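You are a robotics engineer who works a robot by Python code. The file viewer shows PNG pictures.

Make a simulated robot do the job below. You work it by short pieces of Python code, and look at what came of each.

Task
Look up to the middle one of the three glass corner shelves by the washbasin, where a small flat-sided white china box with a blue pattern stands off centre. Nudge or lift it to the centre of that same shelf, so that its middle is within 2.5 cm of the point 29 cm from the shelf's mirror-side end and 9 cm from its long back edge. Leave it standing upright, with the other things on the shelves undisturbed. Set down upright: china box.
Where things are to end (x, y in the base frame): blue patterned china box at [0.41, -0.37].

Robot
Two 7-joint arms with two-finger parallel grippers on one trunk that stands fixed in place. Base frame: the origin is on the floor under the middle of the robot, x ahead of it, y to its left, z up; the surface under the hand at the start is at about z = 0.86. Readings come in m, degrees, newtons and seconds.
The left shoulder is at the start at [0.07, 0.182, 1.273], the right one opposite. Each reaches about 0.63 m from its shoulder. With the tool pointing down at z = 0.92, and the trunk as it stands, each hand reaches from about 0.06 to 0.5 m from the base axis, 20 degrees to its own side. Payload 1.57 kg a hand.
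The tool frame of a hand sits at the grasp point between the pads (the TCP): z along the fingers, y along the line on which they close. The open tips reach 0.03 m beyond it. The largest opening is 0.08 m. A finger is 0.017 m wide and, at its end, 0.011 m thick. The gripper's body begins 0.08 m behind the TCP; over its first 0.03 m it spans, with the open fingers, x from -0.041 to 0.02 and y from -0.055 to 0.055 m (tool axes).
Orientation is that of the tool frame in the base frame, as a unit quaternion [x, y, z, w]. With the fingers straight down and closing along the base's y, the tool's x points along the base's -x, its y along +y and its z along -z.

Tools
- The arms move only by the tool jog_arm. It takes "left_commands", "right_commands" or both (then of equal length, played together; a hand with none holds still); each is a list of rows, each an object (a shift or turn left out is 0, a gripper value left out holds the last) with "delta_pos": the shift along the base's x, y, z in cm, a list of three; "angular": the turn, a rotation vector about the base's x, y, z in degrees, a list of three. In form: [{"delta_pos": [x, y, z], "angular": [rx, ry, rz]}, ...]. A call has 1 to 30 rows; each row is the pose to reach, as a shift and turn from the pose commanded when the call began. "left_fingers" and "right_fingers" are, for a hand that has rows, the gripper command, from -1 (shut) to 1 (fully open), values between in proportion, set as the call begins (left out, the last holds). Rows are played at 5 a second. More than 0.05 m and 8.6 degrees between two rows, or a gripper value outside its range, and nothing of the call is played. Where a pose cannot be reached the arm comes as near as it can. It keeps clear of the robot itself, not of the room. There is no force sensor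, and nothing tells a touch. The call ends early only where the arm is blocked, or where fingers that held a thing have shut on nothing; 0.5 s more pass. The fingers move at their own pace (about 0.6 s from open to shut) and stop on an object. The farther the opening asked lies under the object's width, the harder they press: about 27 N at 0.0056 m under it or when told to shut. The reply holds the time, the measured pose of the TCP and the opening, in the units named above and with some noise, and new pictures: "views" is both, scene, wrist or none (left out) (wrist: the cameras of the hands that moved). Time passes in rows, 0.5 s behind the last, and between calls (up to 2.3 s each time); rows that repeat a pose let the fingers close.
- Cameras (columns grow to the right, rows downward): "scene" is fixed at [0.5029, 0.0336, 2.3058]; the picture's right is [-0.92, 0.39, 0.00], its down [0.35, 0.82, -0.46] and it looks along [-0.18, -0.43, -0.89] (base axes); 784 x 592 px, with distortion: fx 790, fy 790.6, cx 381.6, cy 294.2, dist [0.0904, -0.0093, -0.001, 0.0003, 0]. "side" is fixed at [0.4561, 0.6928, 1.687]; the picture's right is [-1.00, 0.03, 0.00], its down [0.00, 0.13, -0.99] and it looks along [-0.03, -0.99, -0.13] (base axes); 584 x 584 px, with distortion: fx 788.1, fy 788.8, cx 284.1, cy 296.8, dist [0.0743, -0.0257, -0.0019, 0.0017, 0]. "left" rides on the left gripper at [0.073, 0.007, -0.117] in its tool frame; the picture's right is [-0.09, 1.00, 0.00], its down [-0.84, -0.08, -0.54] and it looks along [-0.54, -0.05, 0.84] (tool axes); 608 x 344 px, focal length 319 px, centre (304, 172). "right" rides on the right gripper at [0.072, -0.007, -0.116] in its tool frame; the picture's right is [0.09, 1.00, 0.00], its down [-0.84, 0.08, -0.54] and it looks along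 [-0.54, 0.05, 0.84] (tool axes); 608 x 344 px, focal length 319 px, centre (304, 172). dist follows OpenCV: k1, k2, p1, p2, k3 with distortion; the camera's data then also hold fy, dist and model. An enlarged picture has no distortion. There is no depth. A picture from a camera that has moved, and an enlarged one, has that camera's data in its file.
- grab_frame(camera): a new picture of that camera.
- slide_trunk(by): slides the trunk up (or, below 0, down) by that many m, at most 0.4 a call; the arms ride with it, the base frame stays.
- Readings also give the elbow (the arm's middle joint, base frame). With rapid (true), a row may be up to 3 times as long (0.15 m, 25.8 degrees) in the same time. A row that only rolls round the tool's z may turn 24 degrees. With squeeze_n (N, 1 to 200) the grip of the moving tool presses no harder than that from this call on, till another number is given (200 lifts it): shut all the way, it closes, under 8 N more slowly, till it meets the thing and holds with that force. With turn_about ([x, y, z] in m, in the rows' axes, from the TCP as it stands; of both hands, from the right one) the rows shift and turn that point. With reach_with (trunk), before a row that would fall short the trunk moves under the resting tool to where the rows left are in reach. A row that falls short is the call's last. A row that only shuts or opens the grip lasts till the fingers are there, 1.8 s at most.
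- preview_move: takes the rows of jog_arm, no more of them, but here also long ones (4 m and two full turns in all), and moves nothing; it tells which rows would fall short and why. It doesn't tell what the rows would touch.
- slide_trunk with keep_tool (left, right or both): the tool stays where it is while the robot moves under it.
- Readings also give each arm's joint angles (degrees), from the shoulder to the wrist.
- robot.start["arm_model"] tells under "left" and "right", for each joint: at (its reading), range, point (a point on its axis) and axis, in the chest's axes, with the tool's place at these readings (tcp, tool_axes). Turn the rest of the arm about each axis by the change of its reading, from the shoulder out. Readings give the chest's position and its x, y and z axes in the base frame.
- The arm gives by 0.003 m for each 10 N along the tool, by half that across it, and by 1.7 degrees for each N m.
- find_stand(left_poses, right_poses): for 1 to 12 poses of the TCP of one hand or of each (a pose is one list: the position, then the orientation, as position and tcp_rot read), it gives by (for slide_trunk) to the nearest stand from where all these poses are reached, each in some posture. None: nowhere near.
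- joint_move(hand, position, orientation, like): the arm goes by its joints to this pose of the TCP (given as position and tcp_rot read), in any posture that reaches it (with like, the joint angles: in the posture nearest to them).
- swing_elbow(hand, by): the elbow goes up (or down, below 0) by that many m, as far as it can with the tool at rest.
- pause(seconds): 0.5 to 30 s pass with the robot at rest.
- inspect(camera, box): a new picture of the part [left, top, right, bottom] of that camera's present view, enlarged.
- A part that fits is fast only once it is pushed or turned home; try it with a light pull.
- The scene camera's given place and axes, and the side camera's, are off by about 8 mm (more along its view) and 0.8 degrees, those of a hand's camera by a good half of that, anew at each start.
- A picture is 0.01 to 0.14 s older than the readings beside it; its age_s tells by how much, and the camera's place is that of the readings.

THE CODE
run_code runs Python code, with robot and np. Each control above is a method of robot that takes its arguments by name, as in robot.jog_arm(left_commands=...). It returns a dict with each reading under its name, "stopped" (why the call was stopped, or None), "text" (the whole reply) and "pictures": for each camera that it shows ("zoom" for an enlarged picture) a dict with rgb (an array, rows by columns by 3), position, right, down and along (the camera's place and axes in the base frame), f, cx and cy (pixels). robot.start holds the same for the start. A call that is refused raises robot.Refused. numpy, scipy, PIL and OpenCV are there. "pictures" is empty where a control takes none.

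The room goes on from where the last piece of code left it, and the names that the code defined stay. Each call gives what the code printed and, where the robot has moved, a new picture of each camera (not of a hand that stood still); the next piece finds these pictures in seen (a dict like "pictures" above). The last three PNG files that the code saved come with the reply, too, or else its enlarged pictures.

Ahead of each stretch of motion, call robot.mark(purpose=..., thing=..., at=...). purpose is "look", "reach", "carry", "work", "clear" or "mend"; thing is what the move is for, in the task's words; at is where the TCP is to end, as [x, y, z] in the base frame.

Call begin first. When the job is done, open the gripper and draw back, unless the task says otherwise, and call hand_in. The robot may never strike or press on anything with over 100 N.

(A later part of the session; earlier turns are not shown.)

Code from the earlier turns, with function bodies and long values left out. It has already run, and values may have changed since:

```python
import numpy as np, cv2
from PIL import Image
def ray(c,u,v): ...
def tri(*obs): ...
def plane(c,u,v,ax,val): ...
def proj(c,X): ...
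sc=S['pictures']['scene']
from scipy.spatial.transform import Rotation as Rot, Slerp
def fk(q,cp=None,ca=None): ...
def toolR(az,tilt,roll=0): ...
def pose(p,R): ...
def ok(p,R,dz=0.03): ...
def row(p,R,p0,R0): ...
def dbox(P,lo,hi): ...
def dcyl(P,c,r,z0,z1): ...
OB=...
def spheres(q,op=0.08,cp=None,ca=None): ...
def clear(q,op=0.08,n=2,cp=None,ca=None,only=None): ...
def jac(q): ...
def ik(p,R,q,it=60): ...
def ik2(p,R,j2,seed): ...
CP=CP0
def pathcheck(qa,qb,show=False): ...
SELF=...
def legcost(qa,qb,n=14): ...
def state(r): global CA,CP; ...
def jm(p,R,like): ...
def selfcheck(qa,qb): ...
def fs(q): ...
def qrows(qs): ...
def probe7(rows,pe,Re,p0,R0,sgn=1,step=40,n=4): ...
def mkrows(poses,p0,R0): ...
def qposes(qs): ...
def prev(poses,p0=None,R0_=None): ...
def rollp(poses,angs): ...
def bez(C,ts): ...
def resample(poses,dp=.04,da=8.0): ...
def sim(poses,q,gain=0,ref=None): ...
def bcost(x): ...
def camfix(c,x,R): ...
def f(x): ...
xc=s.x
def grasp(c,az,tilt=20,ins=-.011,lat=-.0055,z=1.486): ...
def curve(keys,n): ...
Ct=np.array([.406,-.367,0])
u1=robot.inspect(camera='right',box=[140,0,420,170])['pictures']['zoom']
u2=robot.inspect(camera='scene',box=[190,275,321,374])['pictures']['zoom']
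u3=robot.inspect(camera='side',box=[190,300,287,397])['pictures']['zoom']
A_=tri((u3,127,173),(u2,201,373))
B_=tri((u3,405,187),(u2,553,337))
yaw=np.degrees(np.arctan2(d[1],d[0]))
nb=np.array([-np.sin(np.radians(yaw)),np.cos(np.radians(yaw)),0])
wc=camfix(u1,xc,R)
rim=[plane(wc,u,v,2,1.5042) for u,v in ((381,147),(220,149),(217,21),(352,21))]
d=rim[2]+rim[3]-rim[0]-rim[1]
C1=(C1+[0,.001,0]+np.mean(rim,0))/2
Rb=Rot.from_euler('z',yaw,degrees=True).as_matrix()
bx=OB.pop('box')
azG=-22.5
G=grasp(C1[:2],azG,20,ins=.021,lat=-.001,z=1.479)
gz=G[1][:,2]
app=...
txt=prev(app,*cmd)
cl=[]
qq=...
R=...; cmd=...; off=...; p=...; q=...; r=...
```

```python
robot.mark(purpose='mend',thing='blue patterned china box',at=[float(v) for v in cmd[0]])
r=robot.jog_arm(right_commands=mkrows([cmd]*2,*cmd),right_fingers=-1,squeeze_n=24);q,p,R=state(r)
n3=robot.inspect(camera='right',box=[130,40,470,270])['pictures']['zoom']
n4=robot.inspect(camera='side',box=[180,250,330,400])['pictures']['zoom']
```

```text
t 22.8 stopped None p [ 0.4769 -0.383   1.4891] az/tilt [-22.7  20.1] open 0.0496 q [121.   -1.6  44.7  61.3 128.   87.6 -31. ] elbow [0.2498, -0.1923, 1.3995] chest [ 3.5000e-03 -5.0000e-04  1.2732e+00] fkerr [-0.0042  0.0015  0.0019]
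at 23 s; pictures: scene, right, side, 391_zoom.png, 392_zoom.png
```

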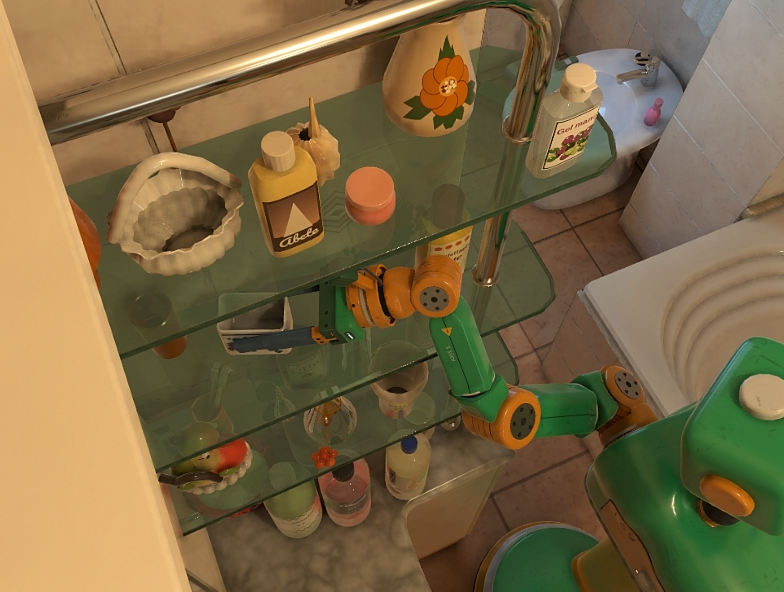

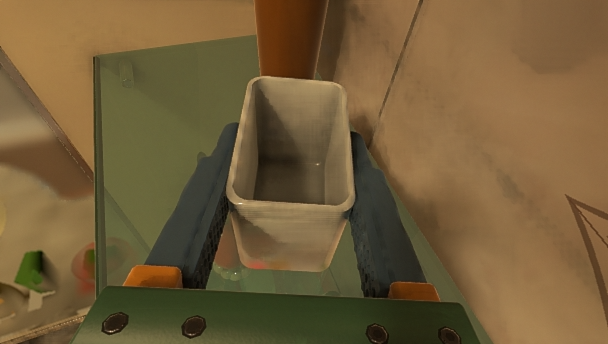

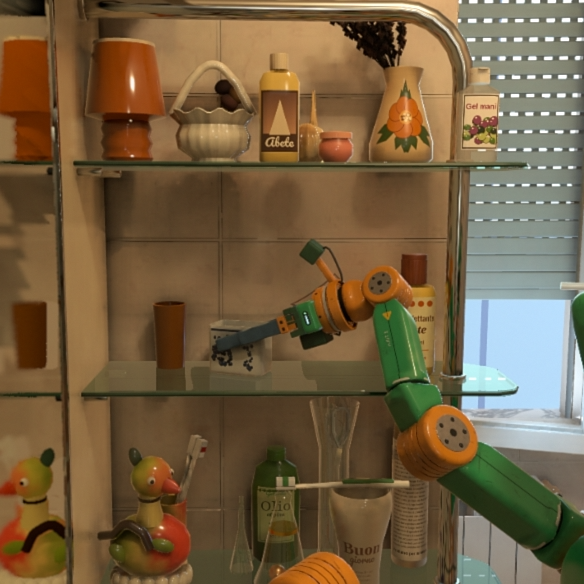

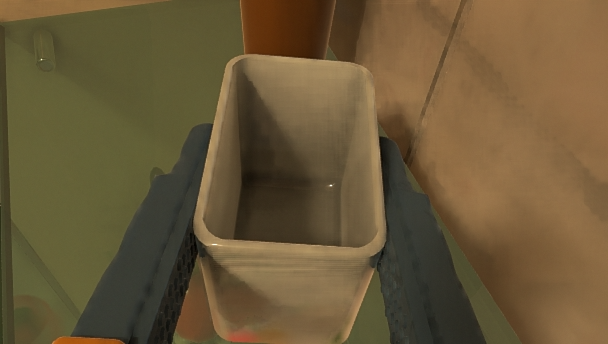

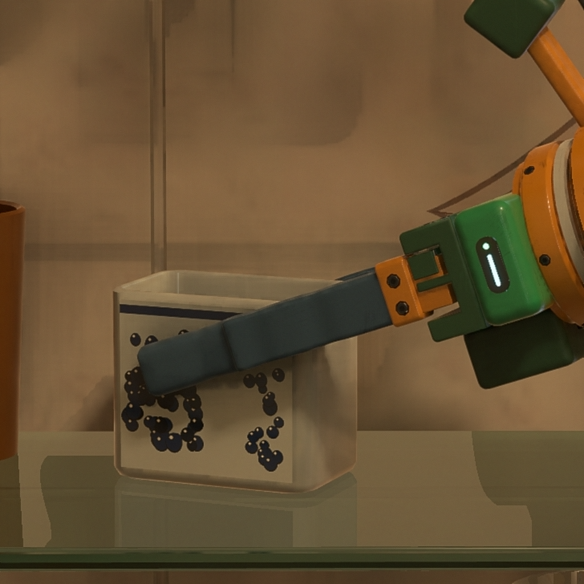

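```python
wc=camfix(n3,xc,R);rim=[plane(wc,u,v,2,1.5042) for u,v in ((381,252),(199,240),(229,59),(369,68))]
d=rim[2]+rim[3]-rim[0]-rim[1];Cn=np.mean(rim,0);print(Cn,np.degrees(np.arctan2(d[1],d[0])));Cn[2]=0
off=p-fk(q)[0];OB.pop('box',None)
Ct=np.array([.406,-.366,0]);azT=-24.5
rel=Rot.from_euler('z',azT-azG,degrees=True).apply(cmd[0]-Cn);PT_=Ct+rel
car=curve([[*cmd[0],azG,20],[*(cmd[0]+[0,.002,.012]),azG,20],[*((cmd[0]+PT_)/2+[0,.006,.008]),-24.5,20],[*(PT_+[0,.002,.012]),azT,20],[*(PT_-[0,0,.001]),azT,20]],12)
txt=prev(car,*cmd);print(txt,PT_);cl=[]
for k,(qq,e) in enumerate(sim(car,q,0)):
    c=clear(qq,.05,3,cp=CP+off);cl.append(c[0][0])
    if k%3==2: print(k,car[k][0].round(4),qq.round(0),c)
print('open',clear(qq,.08,1,cp=CP+off))
if txt=='every row is in reach' and min(cl)>=.011:
    robot.mark(purpose='carry',thing='blue patterned china box',at=[float(v) for v in PT_])
    r=robot.jog_arm(right_commands=mkrows(car,*cmd));q,p,R=state(r);cmd=car[-1];off=p-fk(q)[0]
    o1=robot.inspect(camera='right',box=[130,40,470,270])['pictures']['zoom']
    o2=robot.inspect(camera='side',box=[250,290,360,400])['pictures']['zoom']
```

```text
[ 0.484475 -0.38675   1.5042  ] -22.0264212089246
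every row is in reach [ 0.39920321 -0.36082895  1.4892606 ]
2 [ 0.4653 -0.3763  1.4966] [122.  -3.  43.  63. 127.  90. -31.] [(0.028, 'mid', 'fore'), (0.029, 'bottle', 'wrist'), (0.049, 'pole', 'wrist')]
5 [ 0.4384 -0.3681  1.4982] [122.  -6.  42.  72. 124.  96. -35.] [(0.028, 'bottle', 'flange'), (0.036, 'pole', 'wrist'), (0.039, 'mid', 'fore')]
8 [ 0.4114 -0.3619  1.4963] [122.  -8.  40.  80. 122. 101. -39.] [(0.02, 'bottle', 'body'), (0.028, 'pole', 'wrist'), (0.042, 'mid', 'finger')]
11 [ 0.3992 -0.3608  1.4883] [121. -10.  39.  86. 121. 104. -43.] [(0.014, 'bottle', 'body'), (0.025, 'pole', 'wrist'), (0.034, 'mid', 'finger')]
open [(0.014, 'bottle', 'body')]
t 25.7 stopped None p [ 0.4005 -0.362   1.4899] az/tilt [-24.2  19.7] open 0.0496 q [121.2  -9.6  39.6  86.4 121.1 103.1 -43. ] elbow [0.2445, -0.1588, 1.3982] chest [ 3.5000e-03 -4.0000e-04  1.2734e+00] fkerr [-0.0059  0.0004  0.0012]
at 26 s; pictures: scene, right, side, 396_zoom.png, 397_zoom.png
```

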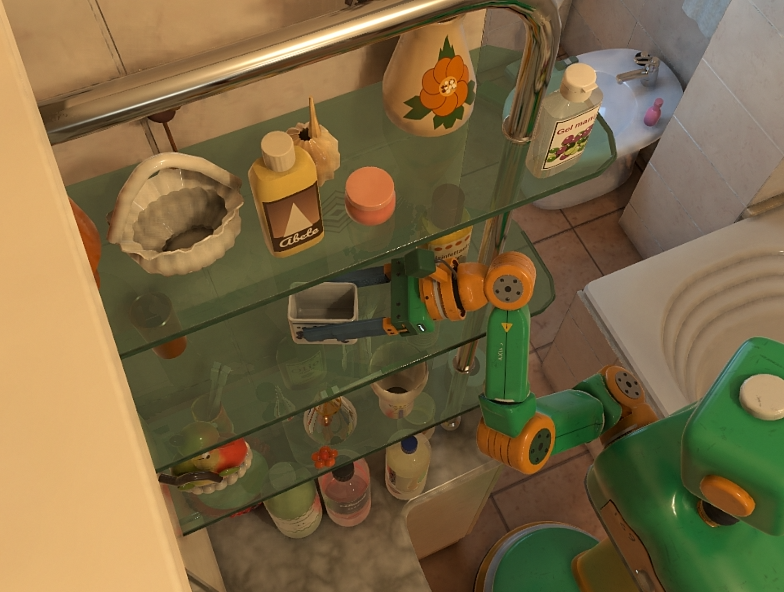

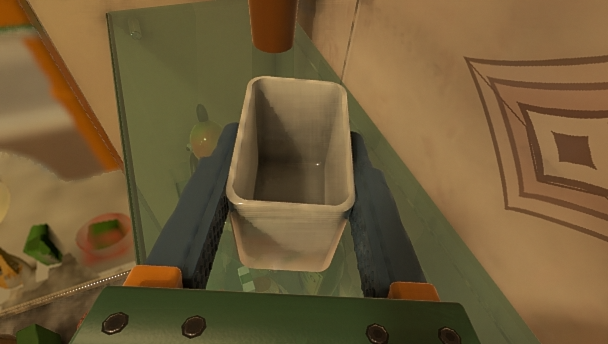

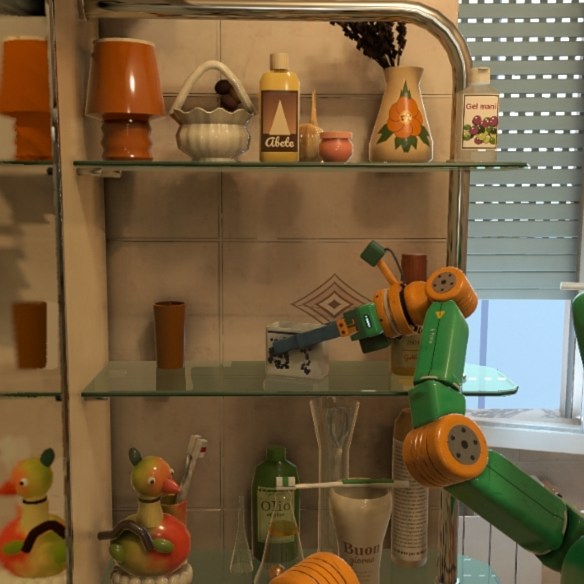

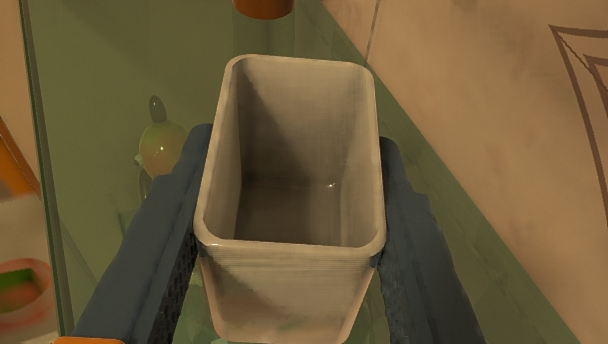

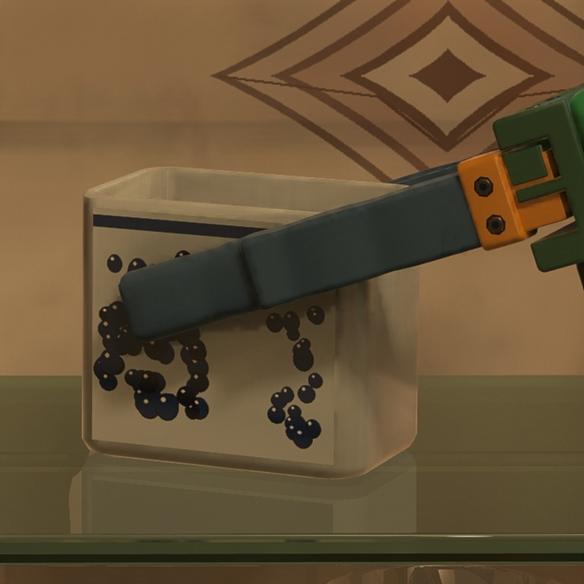

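```python
wc=camfix(o1,xc,R);rim=[plane(wc,u,v,2,1.5045) for u,v in ((381,252),(199,240),(229,59),(369,68))];C2=np.mean(rim,0);print(C2)
Rb=Rot.from_euler('z',-24,degrees=True).as_matrix()
OB['box']=lambda P:dbox((P-[C2[0],C2[1],0])@Rb,[-.033,-.019,1.44],[.033,.019,1.499])-.006
c0=cmd[0]-[0,0,.0006];end=np.array([.43,-.19,1.535])
ret=[(c0,cmd[1])]*3+curve([[*c0,azT,20],[*(c0+[0,0,.02]),azT,19],[*(c0+[0,-.001,.055]),azT,16],[*(c0+[0,-.001,.06]),azT,12],[*(c0+[.002,.01,.055]),azT,10],[.425,-.23,1.54,azT,8],[*end,azT,8]],14)
txt=prev(ret,*cmd);print(txt);cl=[]
for k,(qq,e) in enumerate(sim(ret,q,0)):
    c=clear(qq,.08,3,cp=CP+off);cl.append(c[0][0]);P_,r_,_=spheres(qq);print(k,ret[k][0].round(3),qq.round(0),c,round((SELF['head'](P_[8:])-r_[8:]).min(),3))
```

```text
[ 0.4068   -0.364475  1.5045  ]
every row is in reach
0 [ 0.399 -0.361  1.488] [121. -10.  39.  87. 121. 104. -43.] [(0.012, 'box', 'finger'), (0.014, 'bottle', 'body'), (0.025, 'pole', 'wrist')] 0.041
1 [ 0.399 -0.361  1.488] [121. -10.  39.  87. 121. 104. -43.] [(0.012, 'box', 'finger'), (0.014, 'bottle', 'body'), (0.025, 'pole', 'wrist')] 0.041
2 [ 0.399 -0.361  1.488] [121. -10.  39.  87. 121. 104. -43.] [(0.012, 'box', 'finger'), (0.014, 'bottle', 'body'), (0.025, 'pole', 'wrist')] 0.041
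3 [ 0.399 -0.361  1.497] [123.  -9.  39.  84. 121. 103. -42.] [(0.012, 'box', 'finger'), (0.014, 'bottle', 'body'), (0.025, 'pole', 'wrist')] 0.038
4 [ 0.399 -0.361  1.507] [124.  -9.  39.  81. 121. 102. -41.] [(0.012, 'box', 'finger'), (0.014, 'bottle', 'body'), (0.025, 'pole', 'wrist')] 0.034
5 [ 0.399 -0.361  1.517] [126.  -8.  39.  79. 122. 101. -40.] [(0.014, 'box', 'finger'), (0.015, 'bottle', 'body'), (0.026, 'pole', 'wrist')] 0.032
6 [ 0.4   -0.36   1.525] [127.  -8.  39.  78. 122. 100. -39.] [(0.016, 'bottle', 'body'), (0.017, 'box', 'finger'), (0.027, 'pole', 'wrist')] 0.03
7 [ 0.4   -0.357  1.532] [127.  -8.  39.  77. 122. 100. -38.] [(0.018, 'bottle', 'body'), (0.021, 'box', 'finger'), (0.03, 'pole', 'wrist')] 0.028
8 [ 0.401 -0.352  1.537] [127.  -9.  38.  78. 123.  99. -37.] [(0.022, 'bottle', 'carr'), (0.022, 'box', 'finger'), (0.035, 'pole', 'wrist')] 0.025
9 [ 0.403 -0.344  1.54 ] [126. -11.  38.  79. 123.  98. -37.] [(0.022, 'box', 'finger'), (0.027, 'bottle', 'carr'), (0.042, 'top', 'cam')] 0.023
10 [ 0.405 -0.332  1.541] [125. -13.  37.  81. 123.  98. -36.] [(0.023, 'box', 'finger'), (0.035, 'bottle', 'carr'), (0.042, 'top', 'cam')] 0.022
11 [ 0.408 -0.315  1.542] [123. -17.  35.  83. 122.  97. -34.] [(0.024, 'box', 'finger'), (0.045, 'top', 'cam'), (0.048, 'bottle', 'carr')] 0.022
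12 [ 0.412 -0.293  1.541] [121. -20.  34.  85. 121.  97. -32.] [(0.024, 'box', 'finger'), (0.055, 'top', 'cam'), (0.067, 'bottle', 'carr')] 0.026
13 [ 0.417 -0.268  1.54 ] [118. -23.  29.  86. 121.  98. -27.] [(0.032, 'box', 'finger'), (0.073, 'top', 'cam'), (0.082, 'mid', 'motor')] 0.035
14 [ 0.422 -0.24   1.539] [114. -23.  20.  86. 125. 101. -21.] [(0.051, 'box', 'finger'), (0.088, 'mid', 'finger'), (0.096, 'top', 'cam')] 0.026
15 [ 0.427 -0.212  1.537] [111. -23.  13.  84. 127. 104. -14.] [(0.074, 'box', 'finger'), (0.088, 'mid', 'finger'), (0.097, 'low', 'upper')] 0.016
16 [ 0.43  -0.19   1.535] [110. -23.   7.  83. 130. 106.  -8.] [(0.092, 'mid', 'finger'), (0.094, 'box', 'finger'), (0.097, 'low', 'upper')] 0.017
at 26 s; pictures: scene, side
```

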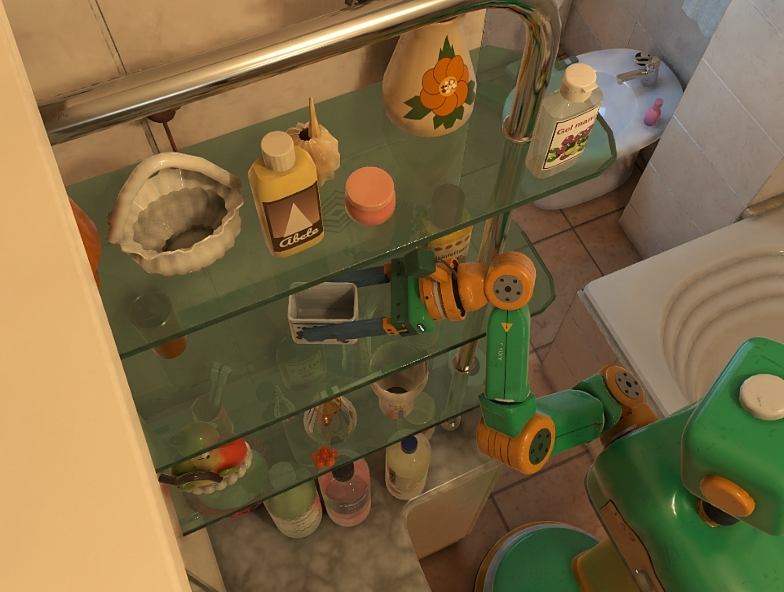

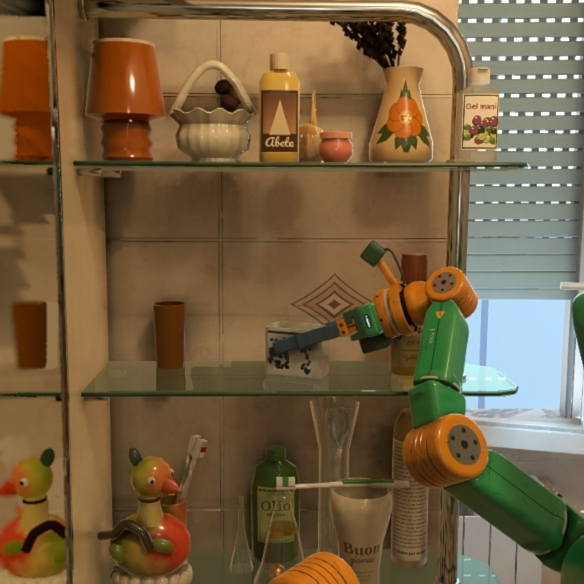

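```python
end=np.array([.485,-.20,1.53])
ret=[(c0,cmd[1])]*4+curve([[*c0,azT,20],[*(c0+[0,0,.02]),azT,19],[*(c0+[0,-.001,.055]),azT,16],[*(c0+[.002,-.001,.06]),azT,12],[*(c0+[.015,.01,.055]),azT,10],[.465,-.24,1.535,-16,8],[*end,-14,8]],13)
txt=prev(ret,*cmd);cl=[];hd=[]
for k,(qq,e) in enumerate(sim(ret,q,0)):
    cl.append(clear(qq,.08,1,cp=CP+off)[0][0]);P_,r_,_=spheres(qq);hd.append(round(float((SELF['head'](P_[8:])-r_[8:]).min()),3))
print(txt,cl,hd)
if txt=='every row is in reach' and min(cl)>=.01 and min(hd)>.02:
    robot.mark(purpose='clear',thing='blue patterned china box',at=[float(v) for v in end])
    r=robot.jog_arm(right_commands=mkrows(ret,*cmd),right_fingers=1,squeeze_n=200);q,p,R=state(r);cmd=ret[-1]
    f1=robot.inspect(camera='scene',box=[260,265,391,364])['pictures']['zoom']
    f2=robot.inspect(camera='side',box=[250,290,360,400])['pictures']['zoom']
```

```text
every row is in reach [0.012, 0.012, 0.012, 0.012, 0.012, 0.012, 0.014, 0.017, 0.02, 0.021, 0.021, 0.022, 0.022, 0.031, 0.055, 0.078, 0.085] [0.041, 0.041, 0.041, 0.041, 0.037, 0.034, 0.031, 0.029, 0.028, 0.026, 0.025, 0.025, 0.027, 0.032, 0.04, 0.053, 0.061]
t 30.5 stopped None p [ 0.4849 -0.1995  1.5303] az/tilt [-13.9   8. ] open 0.0798 q [109.1 -18.6  17.1  76.9 142.   95.9 -11.1] elbow [0.2609, -0.1187, 1.36] chest [3.7000e-03 7.0000e-04 1.2717e+00] fkerr [-0.0056 -0.0005  0.0004]
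at 31 s; pictures: scene, right, side, 403_zoom.png, 404_zoom.png
```

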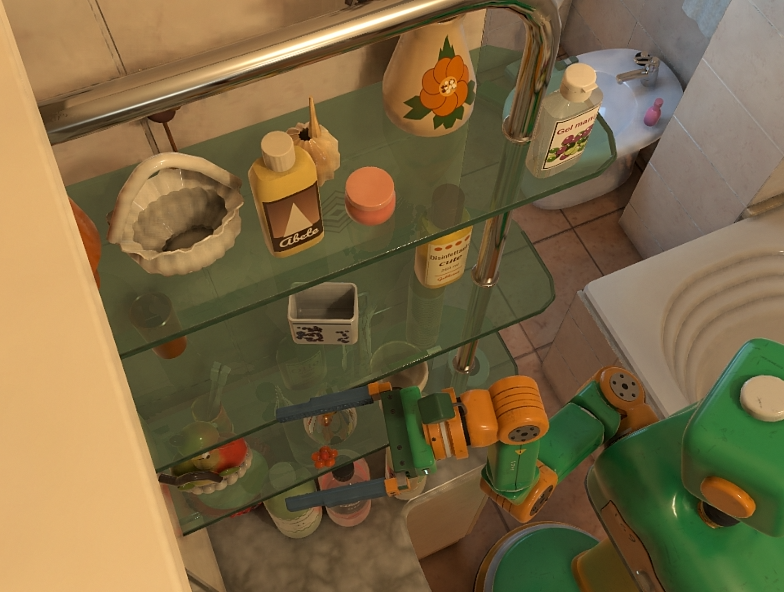

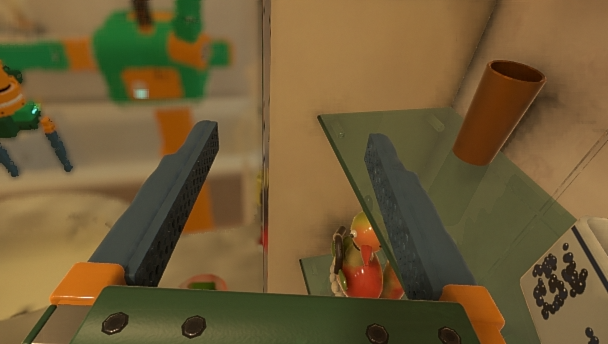

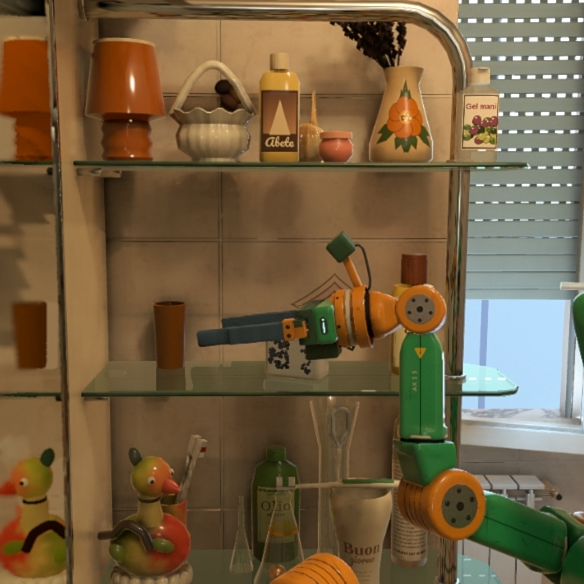

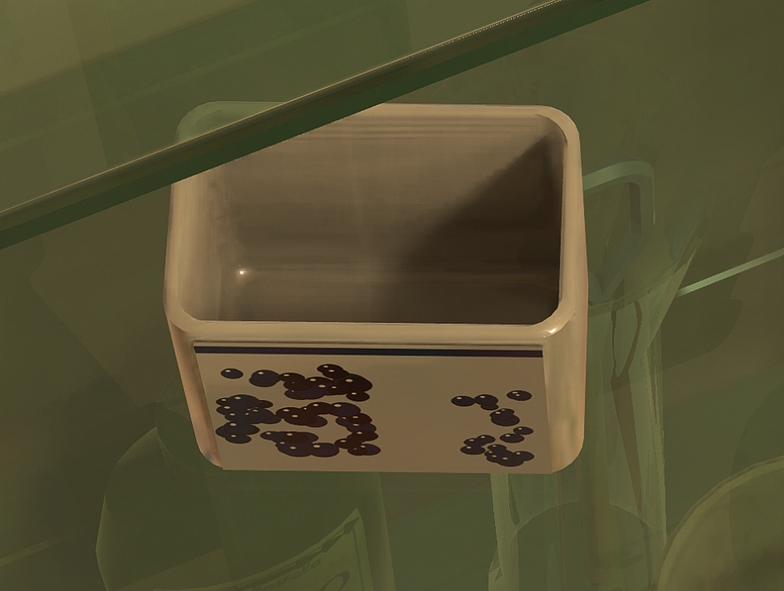

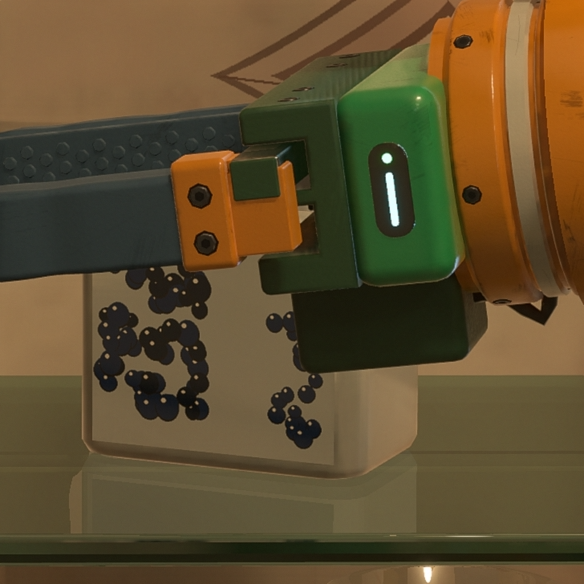

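```python
A_=tri((f2,93,442),(f1,225,469));B_=tri((f2,333,466),(f1,552,472));print(A_,B_)
d=A_[0]-B_[0];yaw=np.arctan2(d[1],d[0]);Cf=(A_[0]+B_[0])/2-.025*np.array([-np.sin(yaw),np.cos(yaw),0])
print('centre',Cf.round(4),'yaw',np.degrees(yaw).round(1),'to given',np.hypot(Cf[0]-.41,Cf[1]+.37).round(4),'from visible end',(.6815-Cf[0]).round(3),'from back',(Cf[1]+.458).round(3))
Image.fromarray(np.hstack([sc['rgb'][:,60:630],seen['scene']['rgb'][:,60:630]])).save('cmp.png')
```

```text
(array([ 0.4472, -0.3579,  1.4435]), [0.0015, 0.0015]) (array([ 0.3873, -0.3321,  1.443 ]), [0.0014, 0.0014])
centre [ 0.4074 -0.368   1.4432] yaw -23.3 to given 0.0033 from visible end 0.274 from back 0.09
at 31 s; pictures: cmp.png
```

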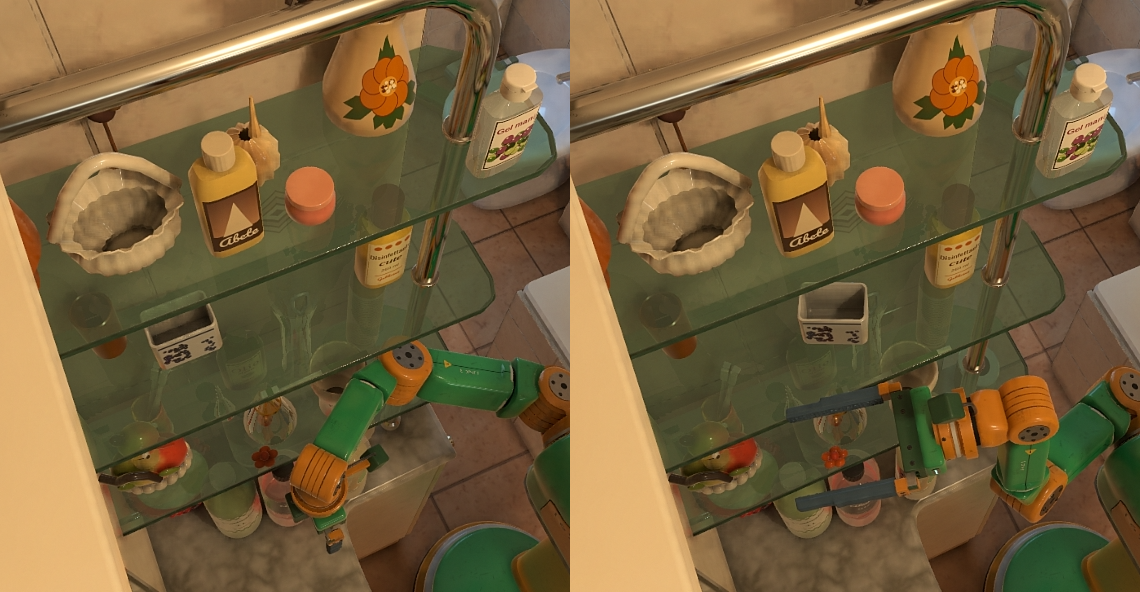

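Request:
hand_in()

```text
Handed in.
```

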